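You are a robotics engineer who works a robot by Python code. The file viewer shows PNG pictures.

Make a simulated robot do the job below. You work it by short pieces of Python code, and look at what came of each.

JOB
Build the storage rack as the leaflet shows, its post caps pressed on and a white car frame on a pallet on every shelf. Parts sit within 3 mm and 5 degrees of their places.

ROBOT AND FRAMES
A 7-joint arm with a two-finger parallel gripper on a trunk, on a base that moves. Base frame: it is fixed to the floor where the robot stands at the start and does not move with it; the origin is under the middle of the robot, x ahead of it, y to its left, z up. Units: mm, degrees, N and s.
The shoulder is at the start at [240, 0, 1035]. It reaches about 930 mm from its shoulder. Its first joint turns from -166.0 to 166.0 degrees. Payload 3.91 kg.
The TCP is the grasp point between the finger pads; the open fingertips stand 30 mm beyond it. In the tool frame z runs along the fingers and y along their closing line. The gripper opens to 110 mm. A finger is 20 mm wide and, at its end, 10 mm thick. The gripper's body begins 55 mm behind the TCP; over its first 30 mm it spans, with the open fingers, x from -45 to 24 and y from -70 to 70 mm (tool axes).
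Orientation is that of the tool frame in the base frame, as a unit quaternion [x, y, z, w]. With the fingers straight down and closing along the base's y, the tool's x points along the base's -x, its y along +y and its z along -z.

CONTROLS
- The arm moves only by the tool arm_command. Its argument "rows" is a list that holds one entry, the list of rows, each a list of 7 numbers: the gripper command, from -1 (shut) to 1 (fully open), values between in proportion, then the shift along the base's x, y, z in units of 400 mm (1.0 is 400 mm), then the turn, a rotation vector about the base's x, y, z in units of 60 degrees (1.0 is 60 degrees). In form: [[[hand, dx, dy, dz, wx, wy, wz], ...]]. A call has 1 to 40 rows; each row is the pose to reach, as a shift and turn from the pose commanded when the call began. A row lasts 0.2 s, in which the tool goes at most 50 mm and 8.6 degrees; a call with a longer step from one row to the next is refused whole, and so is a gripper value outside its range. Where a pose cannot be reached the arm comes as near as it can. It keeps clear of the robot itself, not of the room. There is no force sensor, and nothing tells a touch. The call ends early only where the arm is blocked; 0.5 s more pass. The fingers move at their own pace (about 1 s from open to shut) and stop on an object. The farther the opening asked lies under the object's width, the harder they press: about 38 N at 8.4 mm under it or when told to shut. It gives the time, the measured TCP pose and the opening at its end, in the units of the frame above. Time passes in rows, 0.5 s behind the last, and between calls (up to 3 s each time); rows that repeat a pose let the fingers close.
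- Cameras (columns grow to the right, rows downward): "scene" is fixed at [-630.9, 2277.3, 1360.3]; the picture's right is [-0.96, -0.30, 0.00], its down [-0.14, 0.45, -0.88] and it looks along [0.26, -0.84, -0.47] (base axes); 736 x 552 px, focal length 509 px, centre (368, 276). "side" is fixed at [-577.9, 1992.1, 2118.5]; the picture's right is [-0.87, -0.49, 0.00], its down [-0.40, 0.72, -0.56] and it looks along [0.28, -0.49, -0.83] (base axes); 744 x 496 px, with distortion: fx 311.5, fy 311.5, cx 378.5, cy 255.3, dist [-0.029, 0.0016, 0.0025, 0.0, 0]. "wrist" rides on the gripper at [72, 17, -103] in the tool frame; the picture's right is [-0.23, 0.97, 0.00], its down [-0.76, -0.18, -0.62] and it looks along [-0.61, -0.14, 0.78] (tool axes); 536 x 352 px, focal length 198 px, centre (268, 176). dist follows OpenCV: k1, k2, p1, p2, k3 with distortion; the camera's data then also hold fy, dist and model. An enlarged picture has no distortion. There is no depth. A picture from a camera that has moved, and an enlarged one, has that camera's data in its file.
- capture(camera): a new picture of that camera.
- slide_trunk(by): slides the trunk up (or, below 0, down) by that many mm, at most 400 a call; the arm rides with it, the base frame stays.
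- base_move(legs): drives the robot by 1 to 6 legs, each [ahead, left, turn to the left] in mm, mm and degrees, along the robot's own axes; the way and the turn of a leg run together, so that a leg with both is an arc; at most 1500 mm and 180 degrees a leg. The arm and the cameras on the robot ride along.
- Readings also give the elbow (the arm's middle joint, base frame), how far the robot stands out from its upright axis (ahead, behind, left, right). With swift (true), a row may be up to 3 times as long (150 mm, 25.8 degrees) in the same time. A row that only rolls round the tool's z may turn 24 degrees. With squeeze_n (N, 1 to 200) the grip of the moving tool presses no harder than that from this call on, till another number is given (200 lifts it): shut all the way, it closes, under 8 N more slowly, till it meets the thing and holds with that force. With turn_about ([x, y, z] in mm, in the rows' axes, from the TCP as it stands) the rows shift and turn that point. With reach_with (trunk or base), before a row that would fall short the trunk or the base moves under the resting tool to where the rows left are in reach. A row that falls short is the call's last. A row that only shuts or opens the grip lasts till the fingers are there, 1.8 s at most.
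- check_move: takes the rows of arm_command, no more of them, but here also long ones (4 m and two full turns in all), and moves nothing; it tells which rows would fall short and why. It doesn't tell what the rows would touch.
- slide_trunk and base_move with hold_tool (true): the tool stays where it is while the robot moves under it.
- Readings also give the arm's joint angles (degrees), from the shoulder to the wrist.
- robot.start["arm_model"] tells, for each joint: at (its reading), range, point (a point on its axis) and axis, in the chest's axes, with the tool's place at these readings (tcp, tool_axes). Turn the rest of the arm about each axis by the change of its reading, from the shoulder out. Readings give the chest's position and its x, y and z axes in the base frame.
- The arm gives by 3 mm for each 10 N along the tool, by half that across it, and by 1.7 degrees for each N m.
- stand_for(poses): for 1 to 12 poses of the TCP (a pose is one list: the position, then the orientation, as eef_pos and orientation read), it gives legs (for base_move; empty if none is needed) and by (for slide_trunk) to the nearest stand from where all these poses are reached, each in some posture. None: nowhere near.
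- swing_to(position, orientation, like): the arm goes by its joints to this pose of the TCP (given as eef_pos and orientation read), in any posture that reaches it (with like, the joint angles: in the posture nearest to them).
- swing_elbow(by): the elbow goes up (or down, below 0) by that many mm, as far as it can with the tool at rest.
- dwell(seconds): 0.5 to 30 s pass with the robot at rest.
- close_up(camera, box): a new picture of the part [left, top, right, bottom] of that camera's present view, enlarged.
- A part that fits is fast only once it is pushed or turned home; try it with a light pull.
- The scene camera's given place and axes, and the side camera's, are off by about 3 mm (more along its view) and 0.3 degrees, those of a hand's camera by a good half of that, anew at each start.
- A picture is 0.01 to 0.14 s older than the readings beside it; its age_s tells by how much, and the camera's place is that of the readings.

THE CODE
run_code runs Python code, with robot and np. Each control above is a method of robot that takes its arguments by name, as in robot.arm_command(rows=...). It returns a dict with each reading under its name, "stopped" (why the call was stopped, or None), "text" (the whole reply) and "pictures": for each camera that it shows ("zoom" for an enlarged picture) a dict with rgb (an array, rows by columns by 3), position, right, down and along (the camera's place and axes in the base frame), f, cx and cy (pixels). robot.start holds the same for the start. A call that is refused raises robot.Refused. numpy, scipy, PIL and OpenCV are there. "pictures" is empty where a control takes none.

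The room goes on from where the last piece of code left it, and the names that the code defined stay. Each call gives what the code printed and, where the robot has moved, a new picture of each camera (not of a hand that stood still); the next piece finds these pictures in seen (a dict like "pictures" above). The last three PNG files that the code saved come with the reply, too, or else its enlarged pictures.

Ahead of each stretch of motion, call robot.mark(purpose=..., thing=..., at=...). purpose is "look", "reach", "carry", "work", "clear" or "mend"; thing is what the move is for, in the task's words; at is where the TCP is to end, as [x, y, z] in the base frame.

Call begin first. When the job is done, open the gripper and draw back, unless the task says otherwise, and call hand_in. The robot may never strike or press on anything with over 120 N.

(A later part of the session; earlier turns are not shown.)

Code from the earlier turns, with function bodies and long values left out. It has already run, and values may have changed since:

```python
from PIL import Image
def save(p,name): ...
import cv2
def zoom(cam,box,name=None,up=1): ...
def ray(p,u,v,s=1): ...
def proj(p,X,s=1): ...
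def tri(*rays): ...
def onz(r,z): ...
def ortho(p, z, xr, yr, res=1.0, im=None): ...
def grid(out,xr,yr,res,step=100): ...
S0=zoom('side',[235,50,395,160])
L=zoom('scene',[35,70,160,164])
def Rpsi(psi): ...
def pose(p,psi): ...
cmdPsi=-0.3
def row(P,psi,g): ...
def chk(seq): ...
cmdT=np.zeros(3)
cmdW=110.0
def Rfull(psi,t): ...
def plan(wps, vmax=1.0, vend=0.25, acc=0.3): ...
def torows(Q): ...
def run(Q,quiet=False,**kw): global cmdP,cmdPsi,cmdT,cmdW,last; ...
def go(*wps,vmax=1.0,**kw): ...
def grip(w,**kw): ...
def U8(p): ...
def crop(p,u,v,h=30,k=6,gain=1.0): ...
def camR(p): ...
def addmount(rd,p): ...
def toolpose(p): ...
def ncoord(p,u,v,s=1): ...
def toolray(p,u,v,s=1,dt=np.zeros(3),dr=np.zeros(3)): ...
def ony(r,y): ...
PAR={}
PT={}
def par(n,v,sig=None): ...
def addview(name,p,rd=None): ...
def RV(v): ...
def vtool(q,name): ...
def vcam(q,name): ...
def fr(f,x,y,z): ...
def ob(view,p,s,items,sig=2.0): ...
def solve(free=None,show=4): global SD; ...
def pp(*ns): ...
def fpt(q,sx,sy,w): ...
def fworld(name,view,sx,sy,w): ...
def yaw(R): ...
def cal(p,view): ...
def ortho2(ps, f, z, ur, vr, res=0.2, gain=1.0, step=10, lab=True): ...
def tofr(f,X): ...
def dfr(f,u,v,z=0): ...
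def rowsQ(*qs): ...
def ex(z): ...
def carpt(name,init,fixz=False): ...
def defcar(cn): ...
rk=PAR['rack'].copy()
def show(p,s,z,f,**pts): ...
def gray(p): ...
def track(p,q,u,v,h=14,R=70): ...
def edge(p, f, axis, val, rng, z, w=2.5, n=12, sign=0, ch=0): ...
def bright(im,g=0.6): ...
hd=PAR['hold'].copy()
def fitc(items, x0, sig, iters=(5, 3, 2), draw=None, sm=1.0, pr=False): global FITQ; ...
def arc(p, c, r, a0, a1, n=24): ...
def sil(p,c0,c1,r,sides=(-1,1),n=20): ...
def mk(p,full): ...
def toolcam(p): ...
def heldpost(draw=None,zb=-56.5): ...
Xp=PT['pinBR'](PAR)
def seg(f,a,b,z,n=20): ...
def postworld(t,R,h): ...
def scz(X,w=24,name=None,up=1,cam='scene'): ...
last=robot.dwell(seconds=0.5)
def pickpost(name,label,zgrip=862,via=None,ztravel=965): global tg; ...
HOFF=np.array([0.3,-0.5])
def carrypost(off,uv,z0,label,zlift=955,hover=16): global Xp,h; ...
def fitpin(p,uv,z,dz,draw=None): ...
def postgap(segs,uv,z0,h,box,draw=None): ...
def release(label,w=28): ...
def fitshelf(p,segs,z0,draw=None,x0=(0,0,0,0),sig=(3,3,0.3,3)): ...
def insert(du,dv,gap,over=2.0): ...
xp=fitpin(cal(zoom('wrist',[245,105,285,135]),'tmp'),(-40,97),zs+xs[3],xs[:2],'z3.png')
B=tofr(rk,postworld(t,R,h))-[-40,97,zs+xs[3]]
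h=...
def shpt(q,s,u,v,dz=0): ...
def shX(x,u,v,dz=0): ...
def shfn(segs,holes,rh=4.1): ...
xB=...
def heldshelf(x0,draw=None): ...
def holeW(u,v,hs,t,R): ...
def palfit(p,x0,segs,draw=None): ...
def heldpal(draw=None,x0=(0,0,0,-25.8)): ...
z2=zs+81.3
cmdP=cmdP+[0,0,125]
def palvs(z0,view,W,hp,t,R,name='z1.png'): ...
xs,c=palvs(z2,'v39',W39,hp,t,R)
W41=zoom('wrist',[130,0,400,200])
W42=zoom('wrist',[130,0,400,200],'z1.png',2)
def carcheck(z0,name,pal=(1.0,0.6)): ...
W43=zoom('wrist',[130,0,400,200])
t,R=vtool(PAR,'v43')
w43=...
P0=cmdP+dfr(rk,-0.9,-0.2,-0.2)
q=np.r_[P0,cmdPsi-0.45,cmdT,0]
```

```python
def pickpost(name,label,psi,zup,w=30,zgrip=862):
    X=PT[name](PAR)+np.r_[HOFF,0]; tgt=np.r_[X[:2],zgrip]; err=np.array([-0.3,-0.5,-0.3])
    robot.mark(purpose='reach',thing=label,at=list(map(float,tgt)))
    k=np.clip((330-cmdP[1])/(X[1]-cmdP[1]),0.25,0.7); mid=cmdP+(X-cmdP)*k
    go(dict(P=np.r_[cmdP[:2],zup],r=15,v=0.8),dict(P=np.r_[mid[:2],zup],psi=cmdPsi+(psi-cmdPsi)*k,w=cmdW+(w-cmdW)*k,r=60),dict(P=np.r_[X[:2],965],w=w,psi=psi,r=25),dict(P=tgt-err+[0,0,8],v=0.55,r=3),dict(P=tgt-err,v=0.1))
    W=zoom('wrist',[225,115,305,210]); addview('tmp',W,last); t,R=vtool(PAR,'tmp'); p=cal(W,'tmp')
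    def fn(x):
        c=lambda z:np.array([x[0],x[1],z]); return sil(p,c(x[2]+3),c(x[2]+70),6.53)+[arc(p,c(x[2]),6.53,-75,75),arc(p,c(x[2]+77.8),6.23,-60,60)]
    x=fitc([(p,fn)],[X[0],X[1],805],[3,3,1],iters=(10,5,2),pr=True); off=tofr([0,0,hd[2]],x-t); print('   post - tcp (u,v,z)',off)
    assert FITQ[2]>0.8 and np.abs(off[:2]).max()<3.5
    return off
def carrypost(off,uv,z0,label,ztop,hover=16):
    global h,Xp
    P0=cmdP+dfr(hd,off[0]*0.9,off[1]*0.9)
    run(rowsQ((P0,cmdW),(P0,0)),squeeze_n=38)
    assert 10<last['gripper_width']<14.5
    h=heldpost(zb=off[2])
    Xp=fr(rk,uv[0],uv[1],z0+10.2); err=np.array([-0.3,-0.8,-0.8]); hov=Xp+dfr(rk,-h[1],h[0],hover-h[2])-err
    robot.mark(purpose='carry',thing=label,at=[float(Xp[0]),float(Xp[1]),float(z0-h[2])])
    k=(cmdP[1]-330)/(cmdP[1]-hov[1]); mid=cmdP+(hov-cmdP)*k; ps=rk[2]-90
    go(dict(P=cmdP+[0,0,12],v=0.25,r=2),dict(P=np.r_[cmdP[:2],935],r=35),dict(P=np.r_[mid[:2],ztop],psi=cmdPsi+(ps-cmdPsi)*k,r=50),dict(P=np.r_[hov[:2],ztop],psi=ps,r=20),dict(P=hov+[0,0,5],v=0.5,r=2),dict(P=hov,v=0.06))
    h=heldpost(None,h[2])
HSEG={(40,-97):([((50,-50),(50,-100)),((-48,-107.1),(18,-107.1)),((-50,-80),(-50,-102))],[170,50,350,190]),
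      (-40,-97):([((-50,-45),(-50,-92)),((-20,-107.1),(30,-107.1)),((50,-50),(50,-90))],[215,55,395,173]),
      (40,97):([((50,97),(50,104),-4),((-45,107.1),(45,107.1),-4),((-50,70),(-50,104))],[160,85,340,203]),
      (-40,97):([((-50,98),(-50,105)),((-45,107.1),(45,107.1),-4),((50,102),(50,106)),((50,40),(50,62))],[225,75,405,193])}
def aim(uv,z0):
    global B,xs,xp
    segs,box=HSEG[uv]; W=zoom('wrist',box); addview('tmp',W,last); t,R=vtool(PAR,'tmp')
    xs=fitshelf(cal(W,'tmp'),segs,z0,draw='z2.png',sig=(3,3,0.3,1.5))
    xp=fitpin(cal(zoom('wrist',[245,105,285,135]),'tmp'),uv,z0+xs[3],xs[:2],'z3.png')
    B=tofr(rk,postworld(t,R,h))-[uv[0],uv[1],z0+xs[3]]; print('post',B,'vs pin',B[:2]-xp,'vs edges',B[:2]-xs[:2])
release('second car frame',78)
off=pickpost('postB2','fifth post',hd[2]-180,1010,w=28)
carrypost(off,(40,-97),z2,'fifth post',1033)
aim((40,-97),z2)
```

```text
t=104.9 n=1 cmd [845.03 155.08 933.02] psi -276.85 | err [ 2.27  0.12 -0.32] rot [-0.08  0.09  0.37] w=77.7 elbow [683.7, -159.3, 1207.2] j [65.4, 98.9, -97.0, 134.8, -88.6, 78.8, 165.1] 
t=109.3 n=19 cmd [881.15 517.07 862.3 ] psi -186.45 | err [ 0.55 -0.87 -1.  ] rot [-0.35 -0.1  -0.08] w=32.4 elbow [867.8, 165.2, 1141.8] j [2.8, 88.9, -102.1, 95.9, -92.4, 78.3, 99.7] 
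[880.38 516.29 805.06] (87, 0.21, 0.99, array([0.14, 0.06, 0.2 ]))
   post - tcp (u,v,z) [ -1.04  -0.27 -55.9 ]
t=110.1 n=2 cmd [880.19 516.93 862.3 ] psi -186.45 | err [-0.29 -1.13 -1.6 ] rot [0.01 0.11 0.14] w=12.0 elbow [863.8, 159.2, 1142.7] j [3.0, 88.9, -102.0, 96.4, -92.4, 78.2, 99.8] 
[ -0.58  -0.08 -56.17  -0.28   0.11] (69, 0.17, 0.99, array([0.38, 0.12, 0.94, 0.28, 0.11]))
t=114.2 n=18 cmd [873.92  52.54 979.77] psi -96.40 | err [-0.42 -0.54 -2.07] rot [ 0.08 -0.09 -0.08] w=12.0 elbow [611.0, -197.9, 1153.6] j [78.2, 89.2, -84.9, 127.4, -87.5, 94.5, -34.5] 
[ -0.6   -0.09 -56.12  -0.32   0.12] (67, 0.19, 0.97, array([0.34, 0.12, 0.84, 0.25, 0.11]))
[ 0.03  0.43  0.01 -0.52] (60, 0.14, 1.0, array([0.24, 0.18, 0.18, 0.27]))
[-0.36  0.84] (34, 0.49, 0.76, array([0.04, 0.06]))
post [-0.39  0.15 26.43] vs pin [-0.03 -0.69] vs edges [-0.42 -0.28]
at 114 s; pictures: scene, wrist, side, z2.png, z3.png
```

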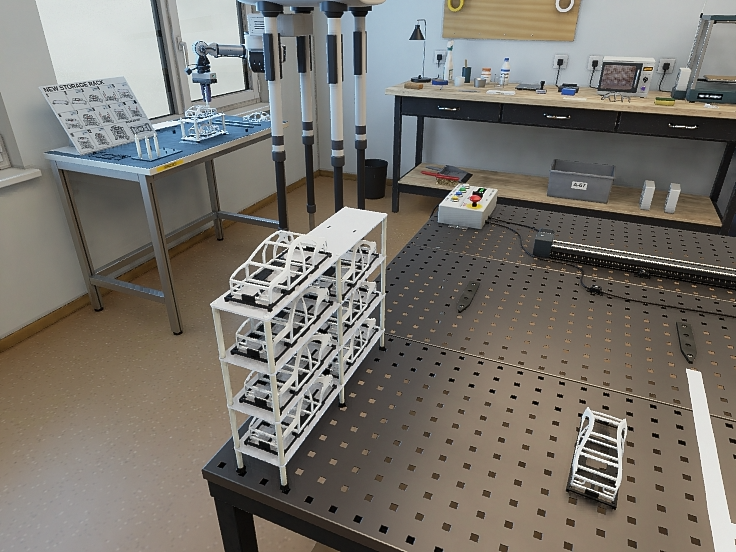

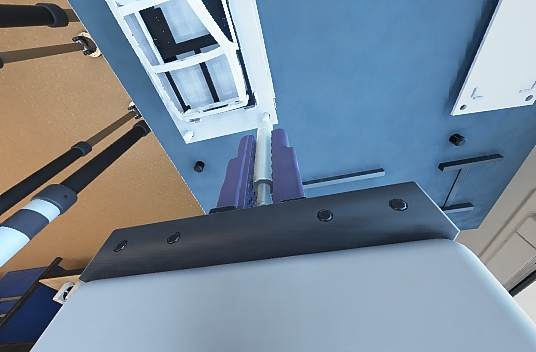

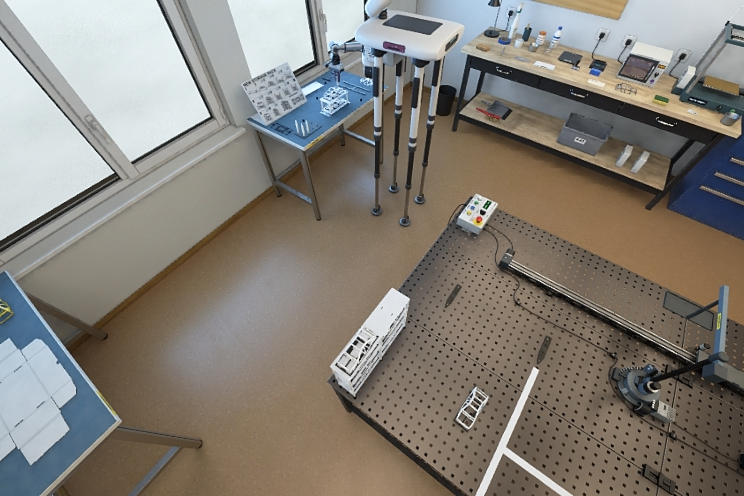

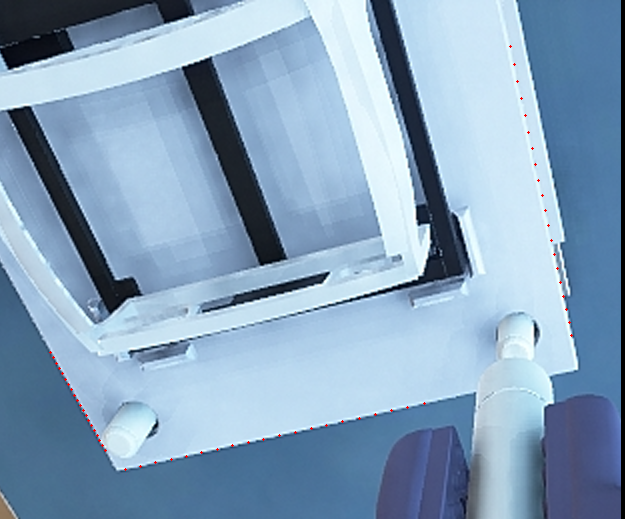

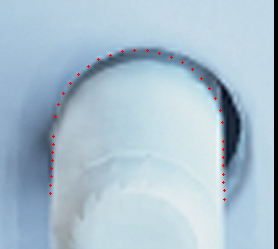

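```python
def seatcheck(uv,z0):
    global h
    segs,box=HSEG[uv]; d,h=postgap(segs,uv,z0,h,box); assert d[2]<0.3 and np.abs(d[:2]).max()<1.8
insert(0.05,0.1,B[2]); seatcheck((40,-97),z2)
release('fifth post')
off=pickpost('postF2','sixth post',hd[2]-90,1045)
carrypost(off,(-40,-97),z2,'sixth post',1033)
aim((-40,-97),z2)
```

```text
t=115.5 n=5 cmd [873.98  52.63 950.34] psi -96.40 | err [-1.08 -0.73  1.46] rot [ 0.08 -0.09 -0.08] w=12.0 elbow [611.4, -195.7, 1140.7] j [78.3, 87.5, -88.7, 127.5, -91.1, 92.5, -34.6] 
[ -0.47  -0.14 -56.66  -0.11   0.08] (58, 0.15, 0.91, array([0.42, 0.13, 1.05, 0.32, 0.12]))
[-0.32 -0.26  0.04  0.36] (58, 0.16, 0.97, array([0.25, 0.18, 0.18, 0.22]))
   post - seat [-0.   -0.32 -1.08]
t=116.3 n=1 cmd [873.98  52.63 950.34] psi -96.40 | err [-0.68 -1.33  0.36] rot [ 0.08 -0.09 -0.08] w=28.1 elbow [610.5, -195.4, 1141.0] j [78.4, 87.3, -89.0, 127.6, -91.5, 92.3, -34.6] 
t=120.5 n=19 cmd [826.85 523.21 862.3 ] psi -96.45 | err [-0.55  0.59 -2.  ] rot [-0.17 -0.15 -0.19] w=29.8 elbow [865.9, 171.8, 1144.2] j [1.4, 89.9, -102.8, 103.4, -93.2, 77.7, 18.7] 
[825.61 522.46 804.89] (86, 0.15, 0.98, array([0.06, 0.13, 0.2 ]))
   post - tcp (u,v,z) [ -1.1   -0.97 -55.65]
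t=121.6 n=2 cmd [825.76 522.46 862.3 ] psi -96.45 | err [ 0.74 -0.66 -1.3 ] rot [-0.17 -0.15 -0.19] w=12.2 elbow [867.1, 175.3, 1142.0] j [1.6, 90.0, -102.8, 103.7, -93.3, 77.7, 18.8] 
[ -0.42  -0.23 -55.28  -0.08   0.1 ] (64, 0.17, 0.98, array([0.36, 0.12, 0.88, 0.27, 0.14]))
t=125.3 n=17 cmd [794.59  61.6  978.88] psi -96.40 | err [ 0.31 -1.1  -1.38] rot [-0.17 -0.15 -0.24] w=12.2 elbow [557.6, -208.1, 1152.8] j [87.2, 88.6, -84.2, 141.6, -86.5, 94.7, -29.3] 
[ -0.42  -0.16 -55.23  -0.1    0.04] (65, 0.14, 0.97, array([0.31, 0.11, 0.76, 0.23, 0.1 ]))
[ 0.3   1.09 -0.01 -0.14] (52, 0.18, 1.0, array([0.22, 0.14, 0.17, 0.22]))
[-0.18  1.52] (32, 0.41, 0.75, array([0.03, 0.05]))
post [ 0.98  0.41 25.85] vs pin [ 1.17 -1.11] vs edges [ 0.68 -0.68]
at 125 s; pictures: scene, wrist, side, z2.png, z3.png
```

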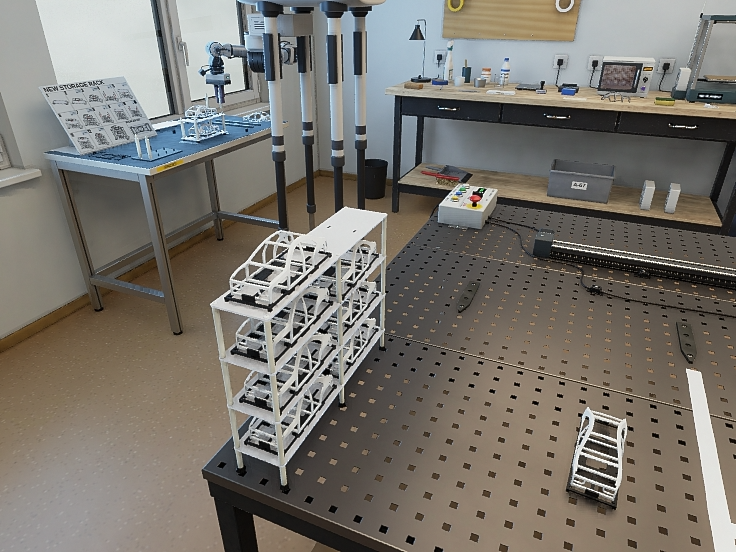

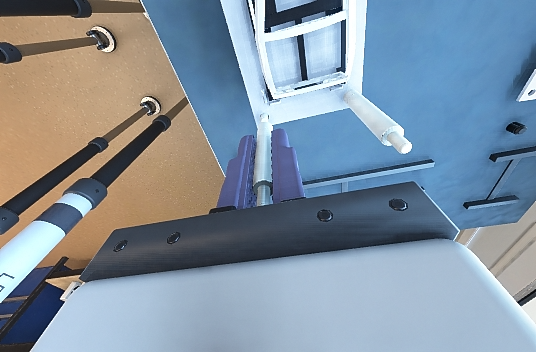

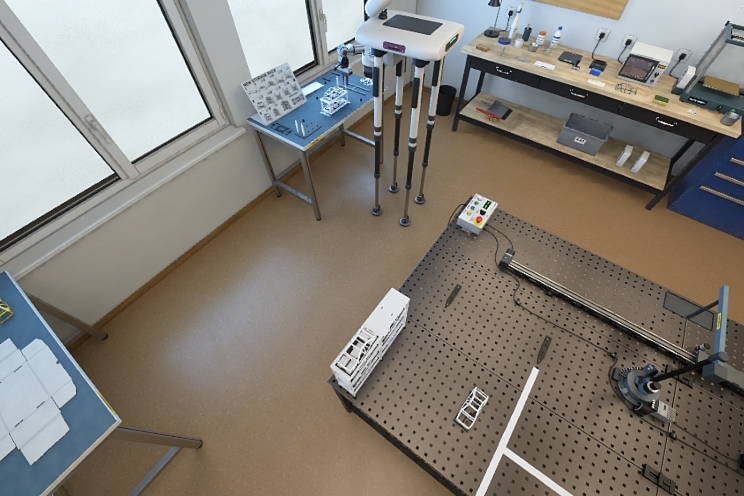

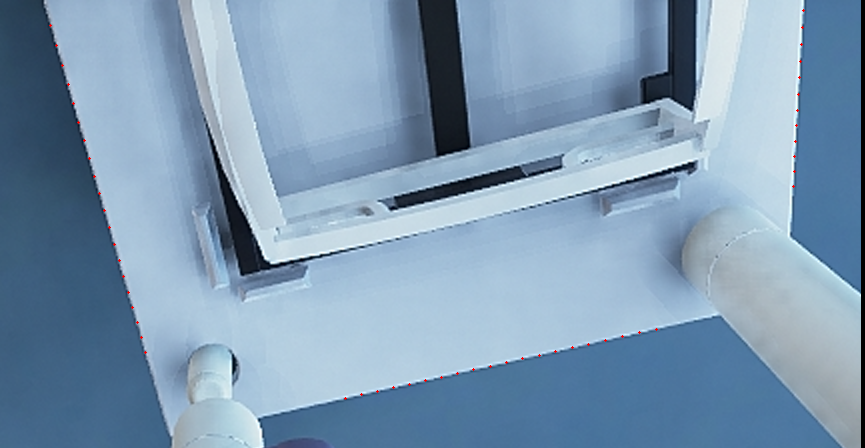

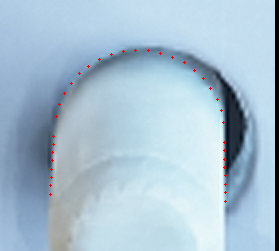

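```python
insert(-1.1,0.4,B[2]); seatcheck((-40,-97),z2)
release('sixth post')
off=pickpost('postB3','seventh post',hd[2]-90,1045)
carrypost(off,(40,97),z2,'seventh post',1005)
aim((40,97),z2)
```

```text
t=126.8 n=5 cmd [793.54  62.12 950.03] psi -96.40 | err [ 0.76 -1.12  1.67] rot [-0.17 -0.15 -0.24] w=12.2 elbow [554.1, -207.9, 1133.3] j [87.5, 86.6, -88.6, 141.9, -91.2, 93.5, -29.3] 
[ -0.43  -0.16 -55.24  -0.08   0.05] (64, 0.18, 0.95, array([0.3 , 0.11, 0.73, 0.22, 0.1 ]))
[ 0.33 -0.58  0.09  0.66] (54, 0.13, 1.0, array([0.21, 0.12, 0.17, 0.16]))
   post - seat [-0.05  0.   -0.7 ]
t=127.3 n=1 cmd [793.54  62.12 950.03] psi -96.40 | err [ 0.06 -0.82 -2.03] rot [-0.17 -0.15 -0.24] w=28.0 elbow [556.3, -209.3, 1133.8] j [87.6, 86.5, -88.9, 142.0, -91.5, 93.4, -29.4] 
t=131.6 n=19 cmd [886.21 561.88 862.3 ] psi -96.45 | err [ 0.59 -0.98 -0.3 ] rot [-0.16  0.01  0.29] w=29.0 elbow [862.3, 211.6, 1154.8] j [-4.9, 91.4, -105.0, 87.4, -87.9, 75.3, 7.8] 
[885.75 560.94 805.12] (88, 0.21, 0.99, array([0.06, 0.14, 0.2 ]))
   post - tcp (u,v,z) [ -1.03  -0.25 -56.69]
t=132.5 n=2 cmd [885.27 561.76 862.3 ] psi -96.45 | err [-0.47 -1.16 -0.8 ] rot [-0.16  0.01  0.29] w=11.6 elbow [861.5, 212.2, 1156.1] j [-5.0, 91.4, -104.9, 87.5, -87.9, 75.3, 8.0] 
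[  0.52  -0.11 -56.51  -0.02   0.  ] (65, 0.17, 0.98, array([0.31, 0.11, 0.76, 0.23, 0.14]))
t=135.6 n=13 cmd [895.71 246.42 980.12] psi -96.40 | err [-0.61 -0.82 -0.32] rot [-0.16  0.01  0.24] w=11.7 elbow [764.8, -88.0, 1230.0] j [47.7, 102.9, -91.9, 123.4, -80.3, 81.5, -9.3] 
[  0.52  -0.16 -56.4   -0.14   0.16] (63, 0.24, 0.94, array([0.34, 0.11, 0.81, 0.24, 0.12]))
[ 0.22 -1.01 -0.09 -0.78] (60, 0.15, 1.0, array([0.29, 0.12, 0.16, 0.24]))
[ 0.13 -0.61] (36, 0.69, 0.69, array([0.03, 0.05]))
post [ 0.05 -0.45 27.13] vs pin [-0.08  0.16] vs edges [-0.17  0.56]
at 136 s; pictures: scene, wrist, side, z2.png, z3.png
```

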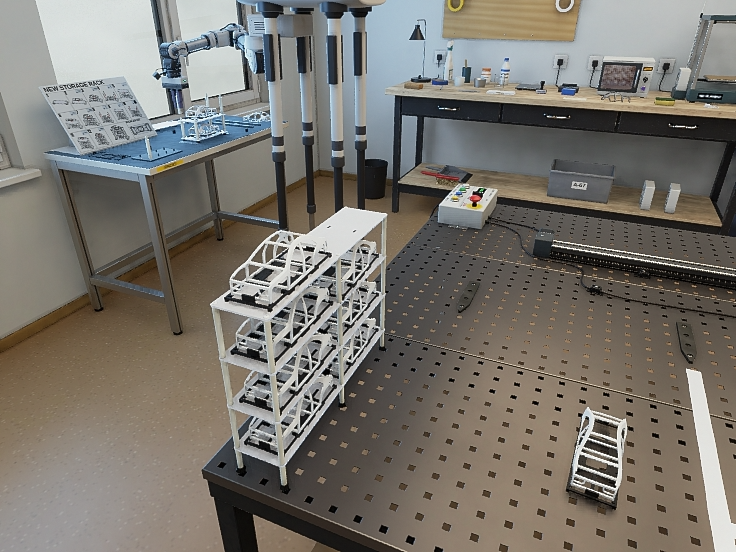

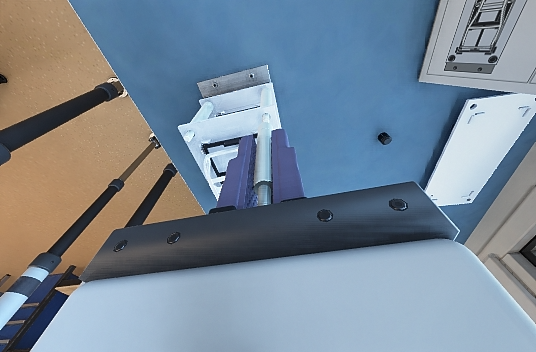

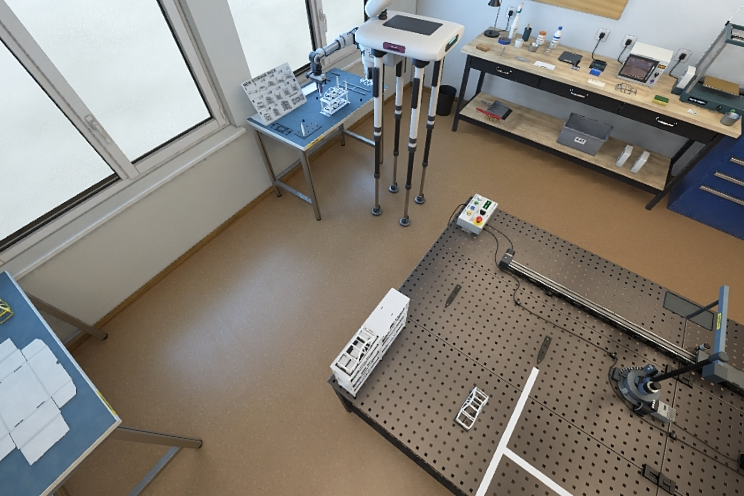

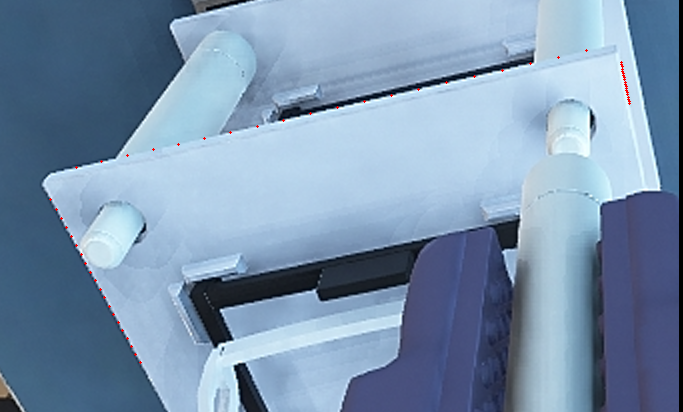

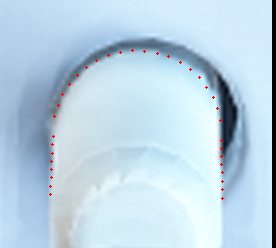

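```python
insert(0.1,-0.55,B[2]); seatcheck((40,97),z2)
release('seventh post')
off=pickpost('postF3','eighth post',hd[2]-90,1042)
carrypost(off,(-40,97),z2,'eighth post',1005)
aim((-40,97),z2)
```

```text
t=136.9 n=5 cmd [895.75 245.86 949.99] psi -96.40 | err [-0.05 -0.16  2.21] rot [-0.16  0.01  0.24] w=11.7 elbow [772.4, -88.5, 1220.3] j [47.0, 101.0, -95.5, 123.5, -83.8, 79.5, -8.7] 
[  0.56  -0.13 -56.53  -0.07   0.09] (64, 0.22, 0.92, array([0.32, 0.11, 0.77, 0.23, 0.11]))
[ 0.62 -0.3   0.04  0.29] (56, 0.21, 0.89, array([0.33, 0.14, 0.18, 0.23]))
   post - seat [ 0.21  0.31 -0.87]
t=137.9 n=1 cmd [895.75 245.86 949.99] psi -96.40 | err [ 0.55 -0.86 -0.19] rot [-0.16  0.01  0.24] w=28.0 elbow [770.2, -87.1, 1216.4] j [47.0, 100.9, -95.8, 123.5, -84.1, 79.3, -8.7] 
t=141.5 n=16 cmd [831.91 568.02 862.3 ] psi -96.45 | err [-0.71 -1.92 -1.1 ] rot [ 0.09  0.24 -0.03] w=30.1 elbow [859.9, 220.7, 1172.0] j [-6.5, 93.9, -106.9, 95.0, -87.3, 72.8, 16.5] 
[831.57 566.58 805.02] (85, 0.19, 0.99, array([0.06, 0.13, 0.2 ]))
   post - tcp (u,v,z) [ -0.33   0.22 -56.22]
t=142.4 n=2 cmd [831.64 568.24 862.3 ] psi -96.45 | err [-0.44 -2.14 -0.9 ] rot [ 0.09  0.24 -0.03] w=11.9 elbow [858.5, 221.2, 1170.2] j [-6.5, 93.9, -106.9, 95.0, -87.3, 72.8, 16.5] 
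[ -0.19  -0.22 -56.14  -0.16   0.08] (66, 0.16, 0.97, array([0.32, 0.11, 0.79, 0.24, 0.12]))
t=145.3 n=13 cmd [816.24 254.62 979.75] psi -96.40 | err [ 1.36  0.98 -0.45] rot [0.02 0.32 0.08] w=11.9 elbow [752.0, -96.8, 1253.2] j [50.0, 105.3, -90.9, 136.6, -79.7, 78.4, 1.5] 
[ -0.17  -0.15 -56.06  -0.21   0.04] (68, 0.17, 0.96, array([0.33, 0.12, 0.83, 0.25, 0.1 ]))
[ 1.18 -0.66 -0.07 -0.37] (80, 0.18, 0.99, array([0.17, 0.1 , 0.1 , 0.19]))
[ 0.97 -0.11] (36, 0.43, 0.72, array([0.03, 0.05]))
post [ 1.95  0.31 26.64] vs pin [0.98 0.42] vs edges [0.77 0.97]
at 145 s; pictures: scene, wrist, side, z2.png, z3.png
```

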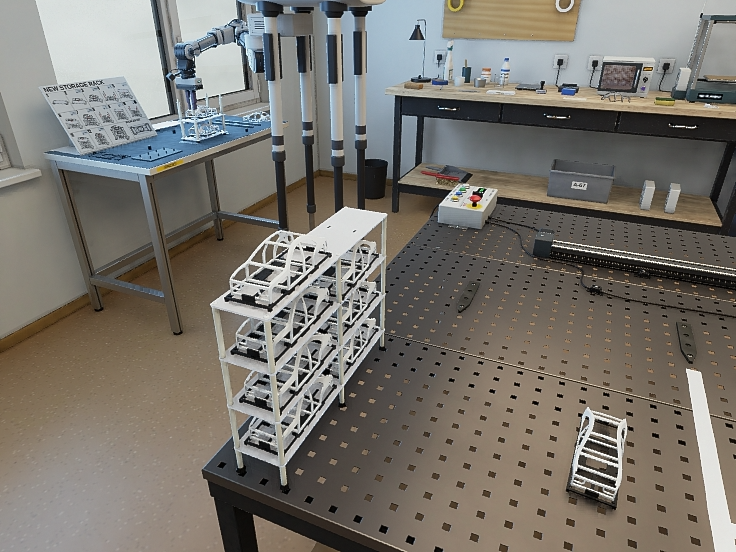

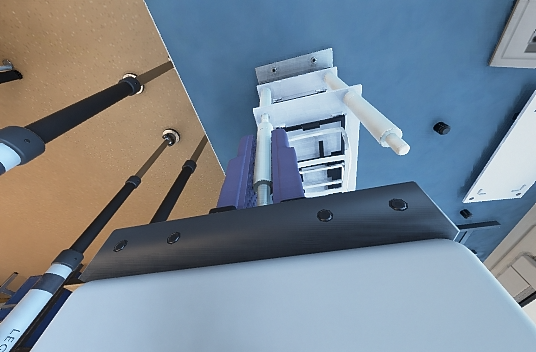

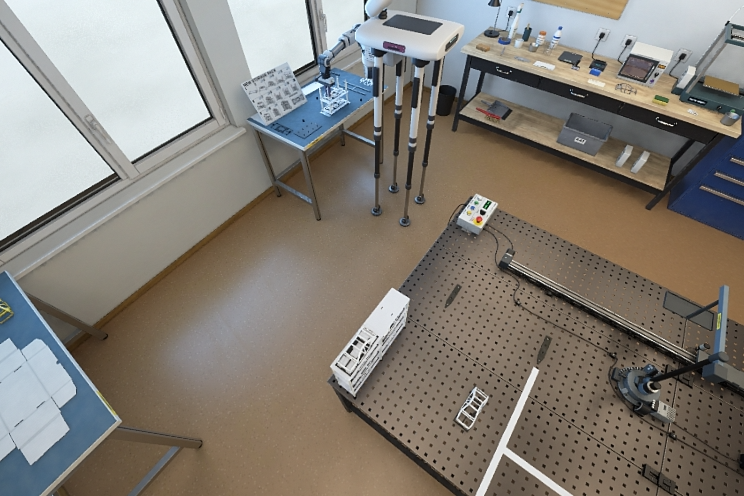

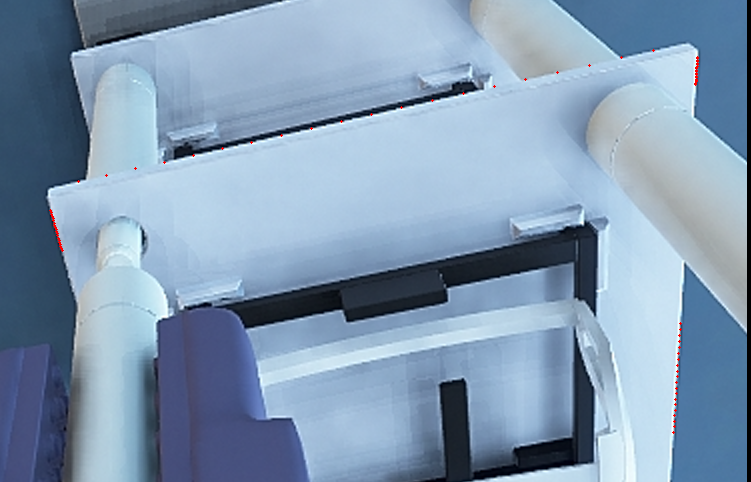

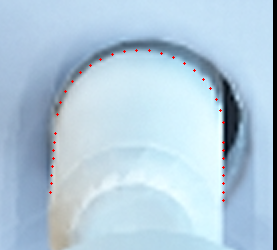

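```python
insert(-0.9,-0.8,B[2]); seatcheck((-40,97),z2)
s0=cal(S0,'side'); l0=cal(L,'scene')
TR=tri(ray(s0,250,57),ray(l0,524,36)); TL=tri(ray(s0,44,154),ray(l0,24,99)); BLc=tri(ray(s0,159,345),ray(l0,267,498)); print(TR,TL,BLc)
BRc=TR[0]+BLc[0]-TL[0]; print(BRc)
fB=np.r_[xB[:2],xB[3]]; print('in shelf frame',tofr(fB,TR[0]),tofr(fB,BRc))
g=shX(xB,0,30,24)
print(chk([(cmdP+[0,0,90],-96),(g+[-60,-20,200],xB[3]-90),(g+[0,0,60],xB[3]-90),(g,xB[3]-90)]))
Zs=scz(fr(rk,0,0,1020),60,'z1.png',1.3,cam='side')
```

```text
t=146.7 n=5 cmd [815.26 253.93 950.11] psi -96.40 | err [-0.26 -0.53  0.79] rot [ 0.09  0.08 -0.08] w=11.9 elbow [758.0, -94.9, 1239.7] j [49.1, 103.6, -95.5, 137.1, -84.5, 76.3, 2.8] 
[ -0.21  -0.13 -55.96  -0.24   0.06] (66, 0.16, 0.97, array([0.34, 0.11, 0.84, 0.25, 0.1 ]))
[ 0.61 -0.23 -0.14 -0.09] (80, 0.18, 1.0, array([0.15, 0.09, 0.09, 0.15]))
   post - seat [-0.25  0.21 -0.7 ]
(array([1233.78,  166.48, 1063.79]), [0.77, 0.77]) (array([1305.49,  576.71, 1064.32]), [0.85, 0.85]) (array([1153.04,  604.79,  804.74]), [0.46, 0.46])
[1081.32  194.56  804.21]
in shelf frame [  31.04  144.49 1063.79] [-123.98  143.74  804.21]
every row is in reach
at 147 s; pictures: scene, wrist, side, z1.png
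```

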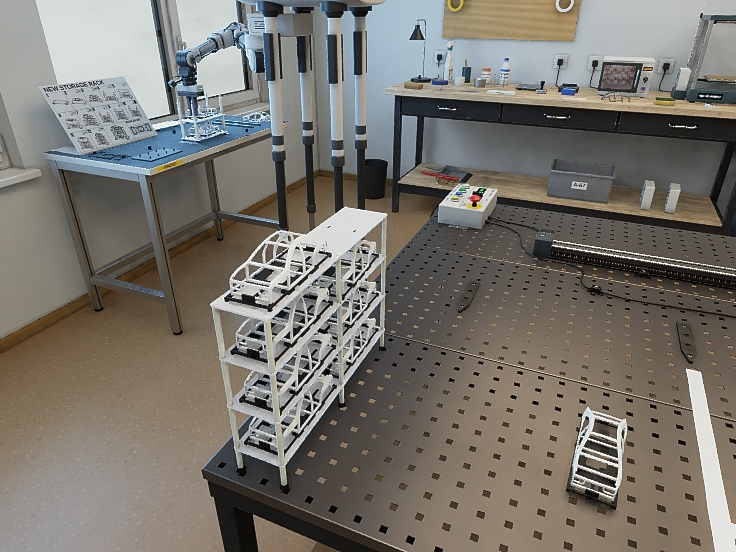

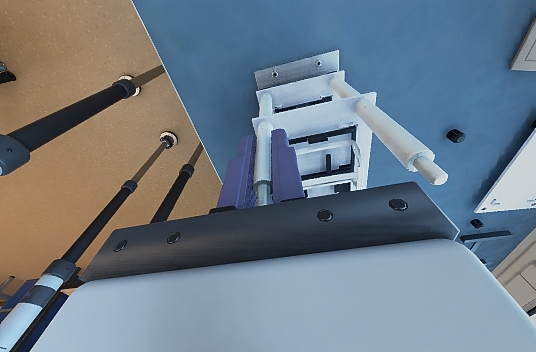

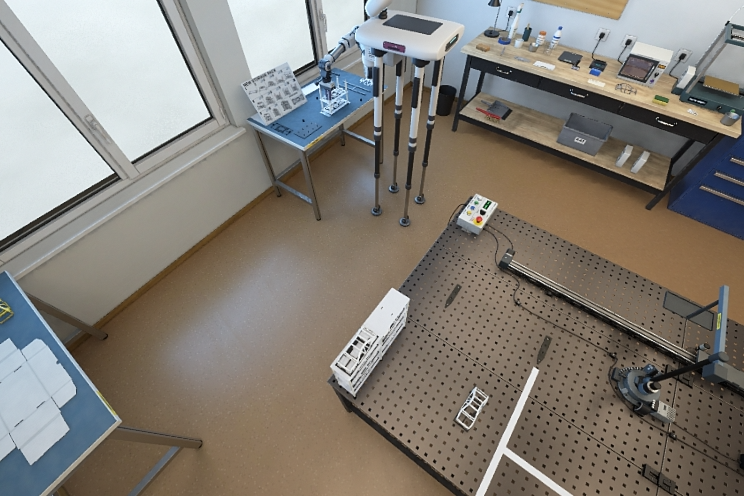

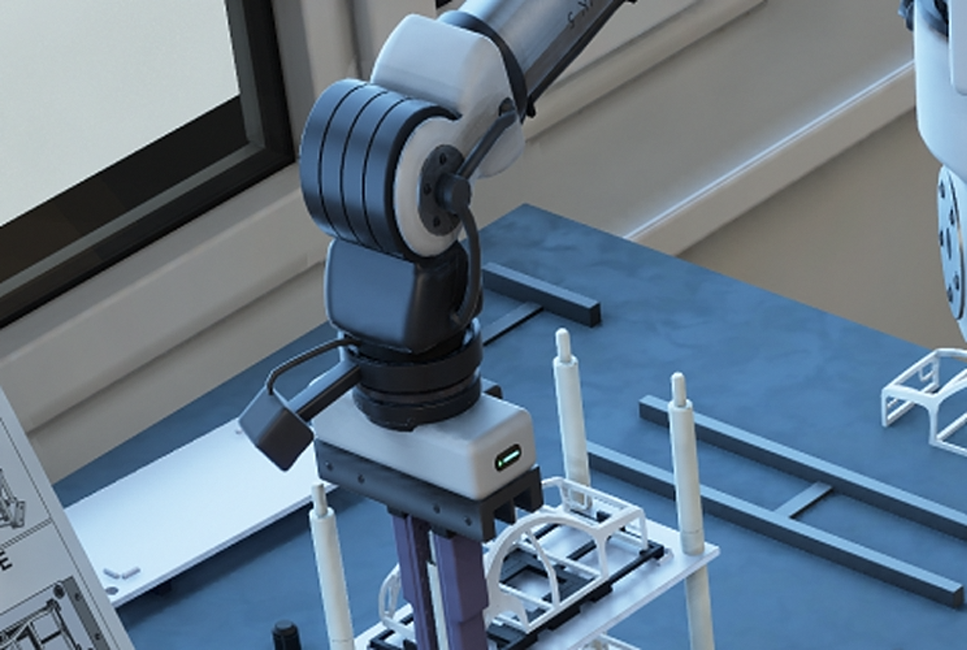

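```python
release('eighth post')
hv=shX(xB,0,0,30+45); g=shX(xB,0,30,22.5)
robot.mark(purpose='reach',thing='top shelf',at=list(map(float,g)))
go(dict(P=np.r_[cmdP[:2],1045],r=15,v=0.8),dict(P=[950,120,1050],w=75,r=60),dict(P=np.r_[hv[:2]+[-10,-5],985],w=110,psi=xB[3]-90,r=50),dict(P=hv+[0,0,6],v=0.6,r=2),dict(P=hv,v=0.08))
W50=zoom('wrist',[100,0,436,220],'z1.png',1.6); addview('v50',W50,last); t,R=vtool(PAR,'v50'); print(t-cmdP)
Wb=cal(zoom('wrist',[235,150,335,215]),'v50')
xB2=fitc([(cal(W50,'v50'),shfn([((-50,90),(-50,-70)),((50,45),(50,-45))],[])),(Wb,shfn([((-45,-107.1),(45,-107.1))],[(40,-97),(-40,-97)]))],xB,[3,3,2,1,0.2,0.2,0.1],iters=(10,5,3,2),pr=True)
print(tofr(np.r_[xB2[:2],xB2[3]],t)-[0,0,xB2[2]])
```

```text
t=147.4 n=1 cmd [815.26 253.93 950.11] psi -96.40 | err [-0.26  0.47 -1.01] rot [0.   0.   0.08] w=27.6 elbow [759.4, -94.2, 1236.2] j [49.0, 103.5, -95.9, 137.2, -84.9, 76.1, 2.9] 
t=151.1 n=17 cmd [1176.28   30.3   890.15] psi -100.71 | err [-0.18 -0.   -1.35] rot [-0.16  0.02  0.16] w=107.4 elbow [822.4, -25.8, 1140.9] j [34.0, 88.3, -99.0, 49.0, -85.5, 82.1, -64.8] 
[-0.15  0.31 -1.7 ]
[1175.55   32.25  815.71  -10.71    0.03   -0.05    4.03] (100, 0.21, 1.0, array([0.11, 0.25, 0.26, 0.06, 0.14, 0.12, 0.05]))
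[ 0.88 -1.5  72.74]
at 151 s; pictures: scene, wrist, side, z1.png
```

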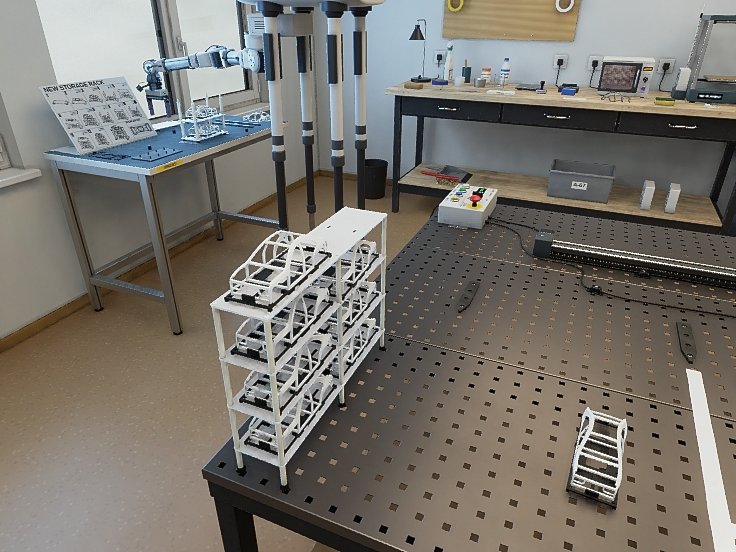

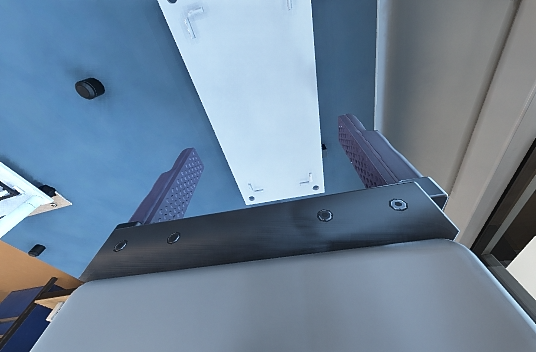

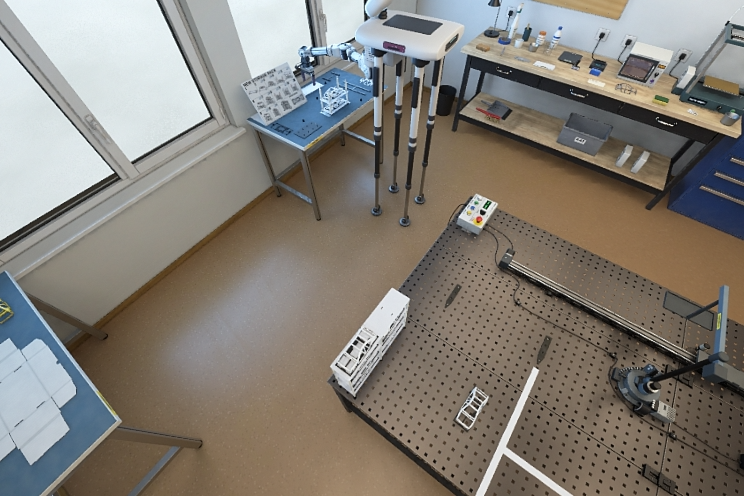

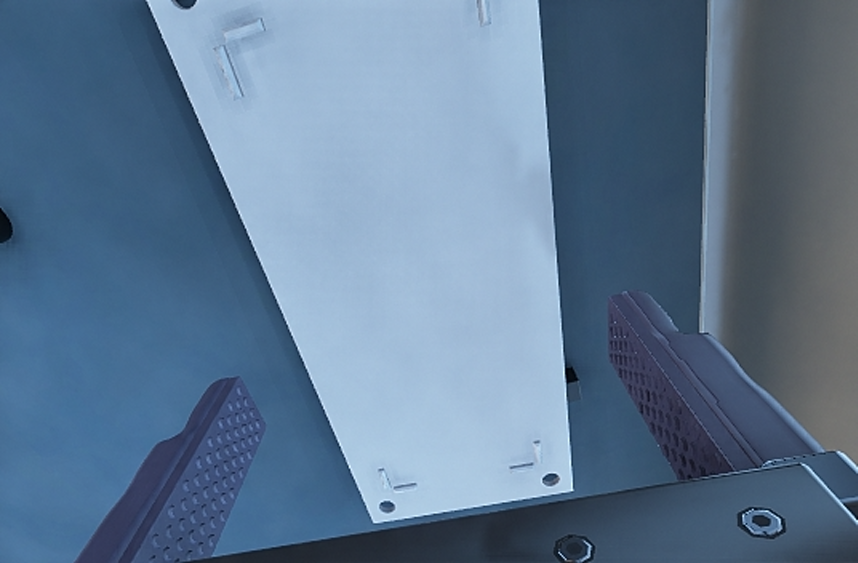

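```python
xB=xB2; g=shX(xB,0,29.5,23.7); err=np.array([-0.2,0.3,-0.8])
go(dict(P=shX(xB,0,29.5,50)-err,psi=xB[3]-90-0.1,v=0.5,r=12),dict(P=g-err+[0,0,5],v=0.25,r=2),dict(P=g-err,v=0.08))
hs=heldshelf([30,0,-23.7,90,0,0,4.05])
assert last['gripper_width']>107 and abs(hs[1])<2.5 and -25.5<hs[2]<-21
Z=scz(g+[0,60,70],64,'z1.png',1)
grip(0,squeeze_n=32); assert 96<last['gripper_width']<101
hs=heldshelf(hs)
```

```text
t=152.4 n=5 cmd [1181.21   60.93  840.22] psi -100.81 | err [-0.91  1.17 -1.82] rot [-0.16  0.02  0.26] w=107.4 elbow [832.0, -0.8, 1114.1] j [29.8, 84.2, -100.4, 45.5, -86.9, 78.5, -63.7] 
[ 29.57  -0.44 -23.52  89.87   0.26   0.     4.05] (98, 0.23, 0.96, array([0.03, 0.07, 0.42, 0.04, 0.26, 0.1 , 0.02]))
t=153.2 n=1 cmd [1181.21   60.93  840.22] psi -100.81 | err [-0.81  1.27 -1.82] rot [-0.16  0.02  0.26] w=99.1 elbow [832.0, -0.8, 1114.1] j [29.8, 84.2, -100.4, 45.5, -86.9, 78.5, -63.7] 
[ 29.63  -0.1  -23.54  89.79   0.25   0.01   4.05] (97, 0.23, 0.97, array([0.03, 0.07, 0.42, 0.04, 0.26, 0.1 , 0.02]))
at 153 s; pictures: scene, wrist, side, z1.png
```

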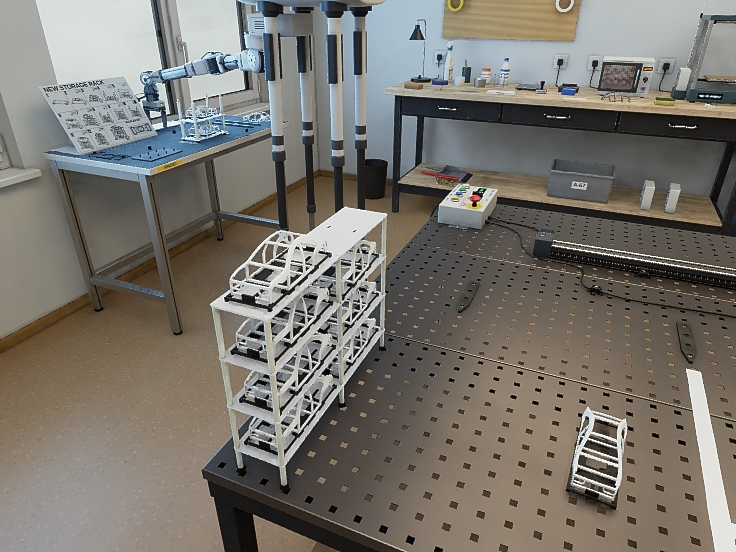

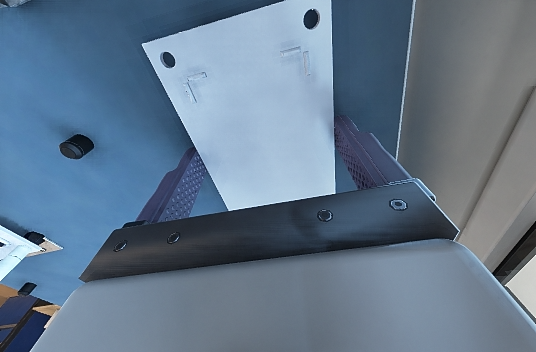

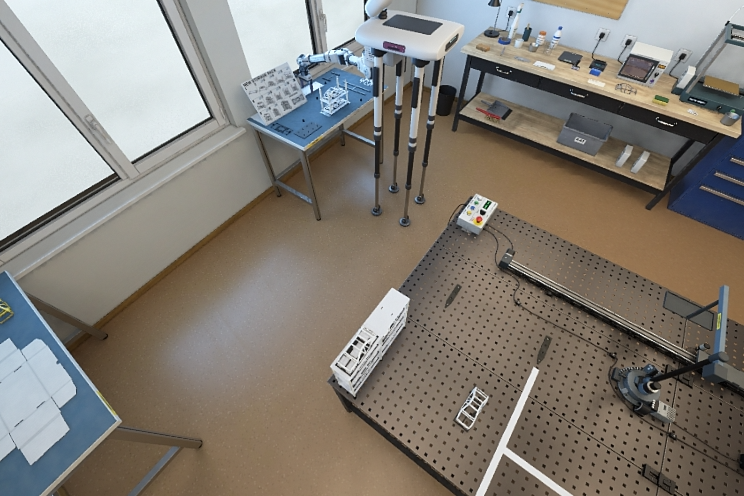

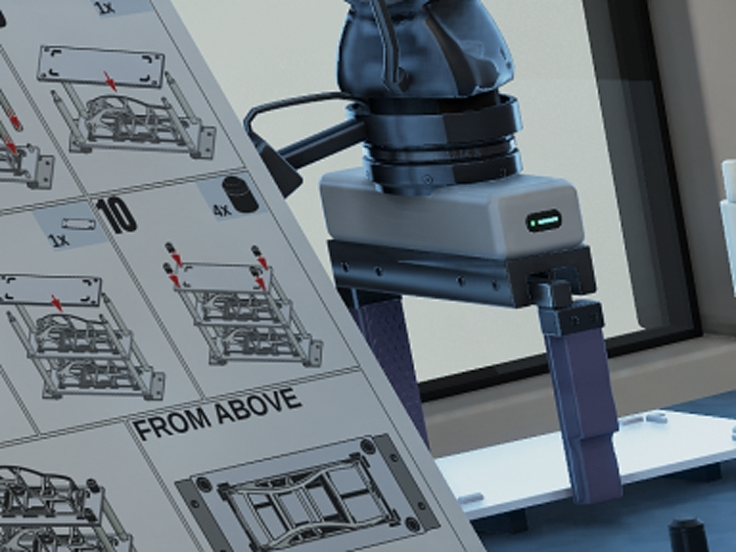

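```python
z3=z2+81.3; zpin=z2+92.0
err=np.array([-0.5,-0.2,-0.6]); hov=fr(rk,0.2,hs[0],zpin+5+4-hs[2])-err
robot.mark(purpose='carry',thing='top shelf',at=list(map(float,fr(rk,0,hs[0],z3-hs[2]))))
go(dict(P=cmdP+[0,0,18],v=0.3,r=6),dict(P=shX(xB,-5,0,95),r=25,v=0.7),dict(P=shX(xB,-70,0,238),r=60),dict(P=np.r_[hov[:2],1052],psi=rk[2]-90+0.2,r=22,v=0.8),dict(P=hov+[0,0,5],v=0.35,r=2),dict(P=hov,v=0.06))
hs=heldshelf(hs); Wl=zoom('wrist',[138,40,192,76]); Wr=zoom('wrist',[282,1,336,37]); addview('v53',Wl,last); t,R=vtool(PAR,'v53'); print(tofr(rk,t))
def holeview(dz,name):
    ims=[]
    for W,(u,v) in((Wl,(-40,97)),(Wr,(40,97))):
        p=cal(W,'v53'); im=cv2.resize(U8(W),None,fx=2,fy=2,interpolation=cv2.INTER_CUBIC); Hh=holeW(u,v,hs,t,R)
        for r_,d in((2.54,dz),(3.5,dz+2),(6.5,dz+15)):
            for a,b in proj(p,arc(p,Hh-[0,0,d],r_,-180,180,60),2): cv2.circle(im,(int(a),int(b)),1,(255,0,0),-1)
        c=proj(p,Hh,2).astype(int); ims.append(im[c[1]-240:c[1]+240,c[0]-260:c[0]+260]); print(c)
    Image.fromarray(np.hstack(ims)).save(name)
holeview(t[2]+hs[2]-zpin,'z1.png'); print(t[2]+hs[2]-zpin)
Z53=scz(fr(rk,0,0,985),54,'z2.png',1.6)
```

```text
t=157.0 n=17 cmd [ 848.68  182.8  1021.74] psi -96.20 | err [-0.38 -0.8   0.46] rot [0.17 0.15 0.04] w=99.1 elbow [693.8, -142.7, 1252.3] j [62.7, 105.0, -84.0, 132.9, -74.7, 84.2, -13.9] 
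[ 29.52  -0.08 -23.47  89.82   0.19   0.03   4.  ] (98, 0.25, 0.95, array([0.03, 0.07, 0.44, 0.04, 0.27, 0.1 , 0.02]))
[   0.88   29.67 1021.65]
[590 392]
[583 357]
9.580268795611119
at 157 s; pictures: scene, wrist, side, z1.png, z2.png
```

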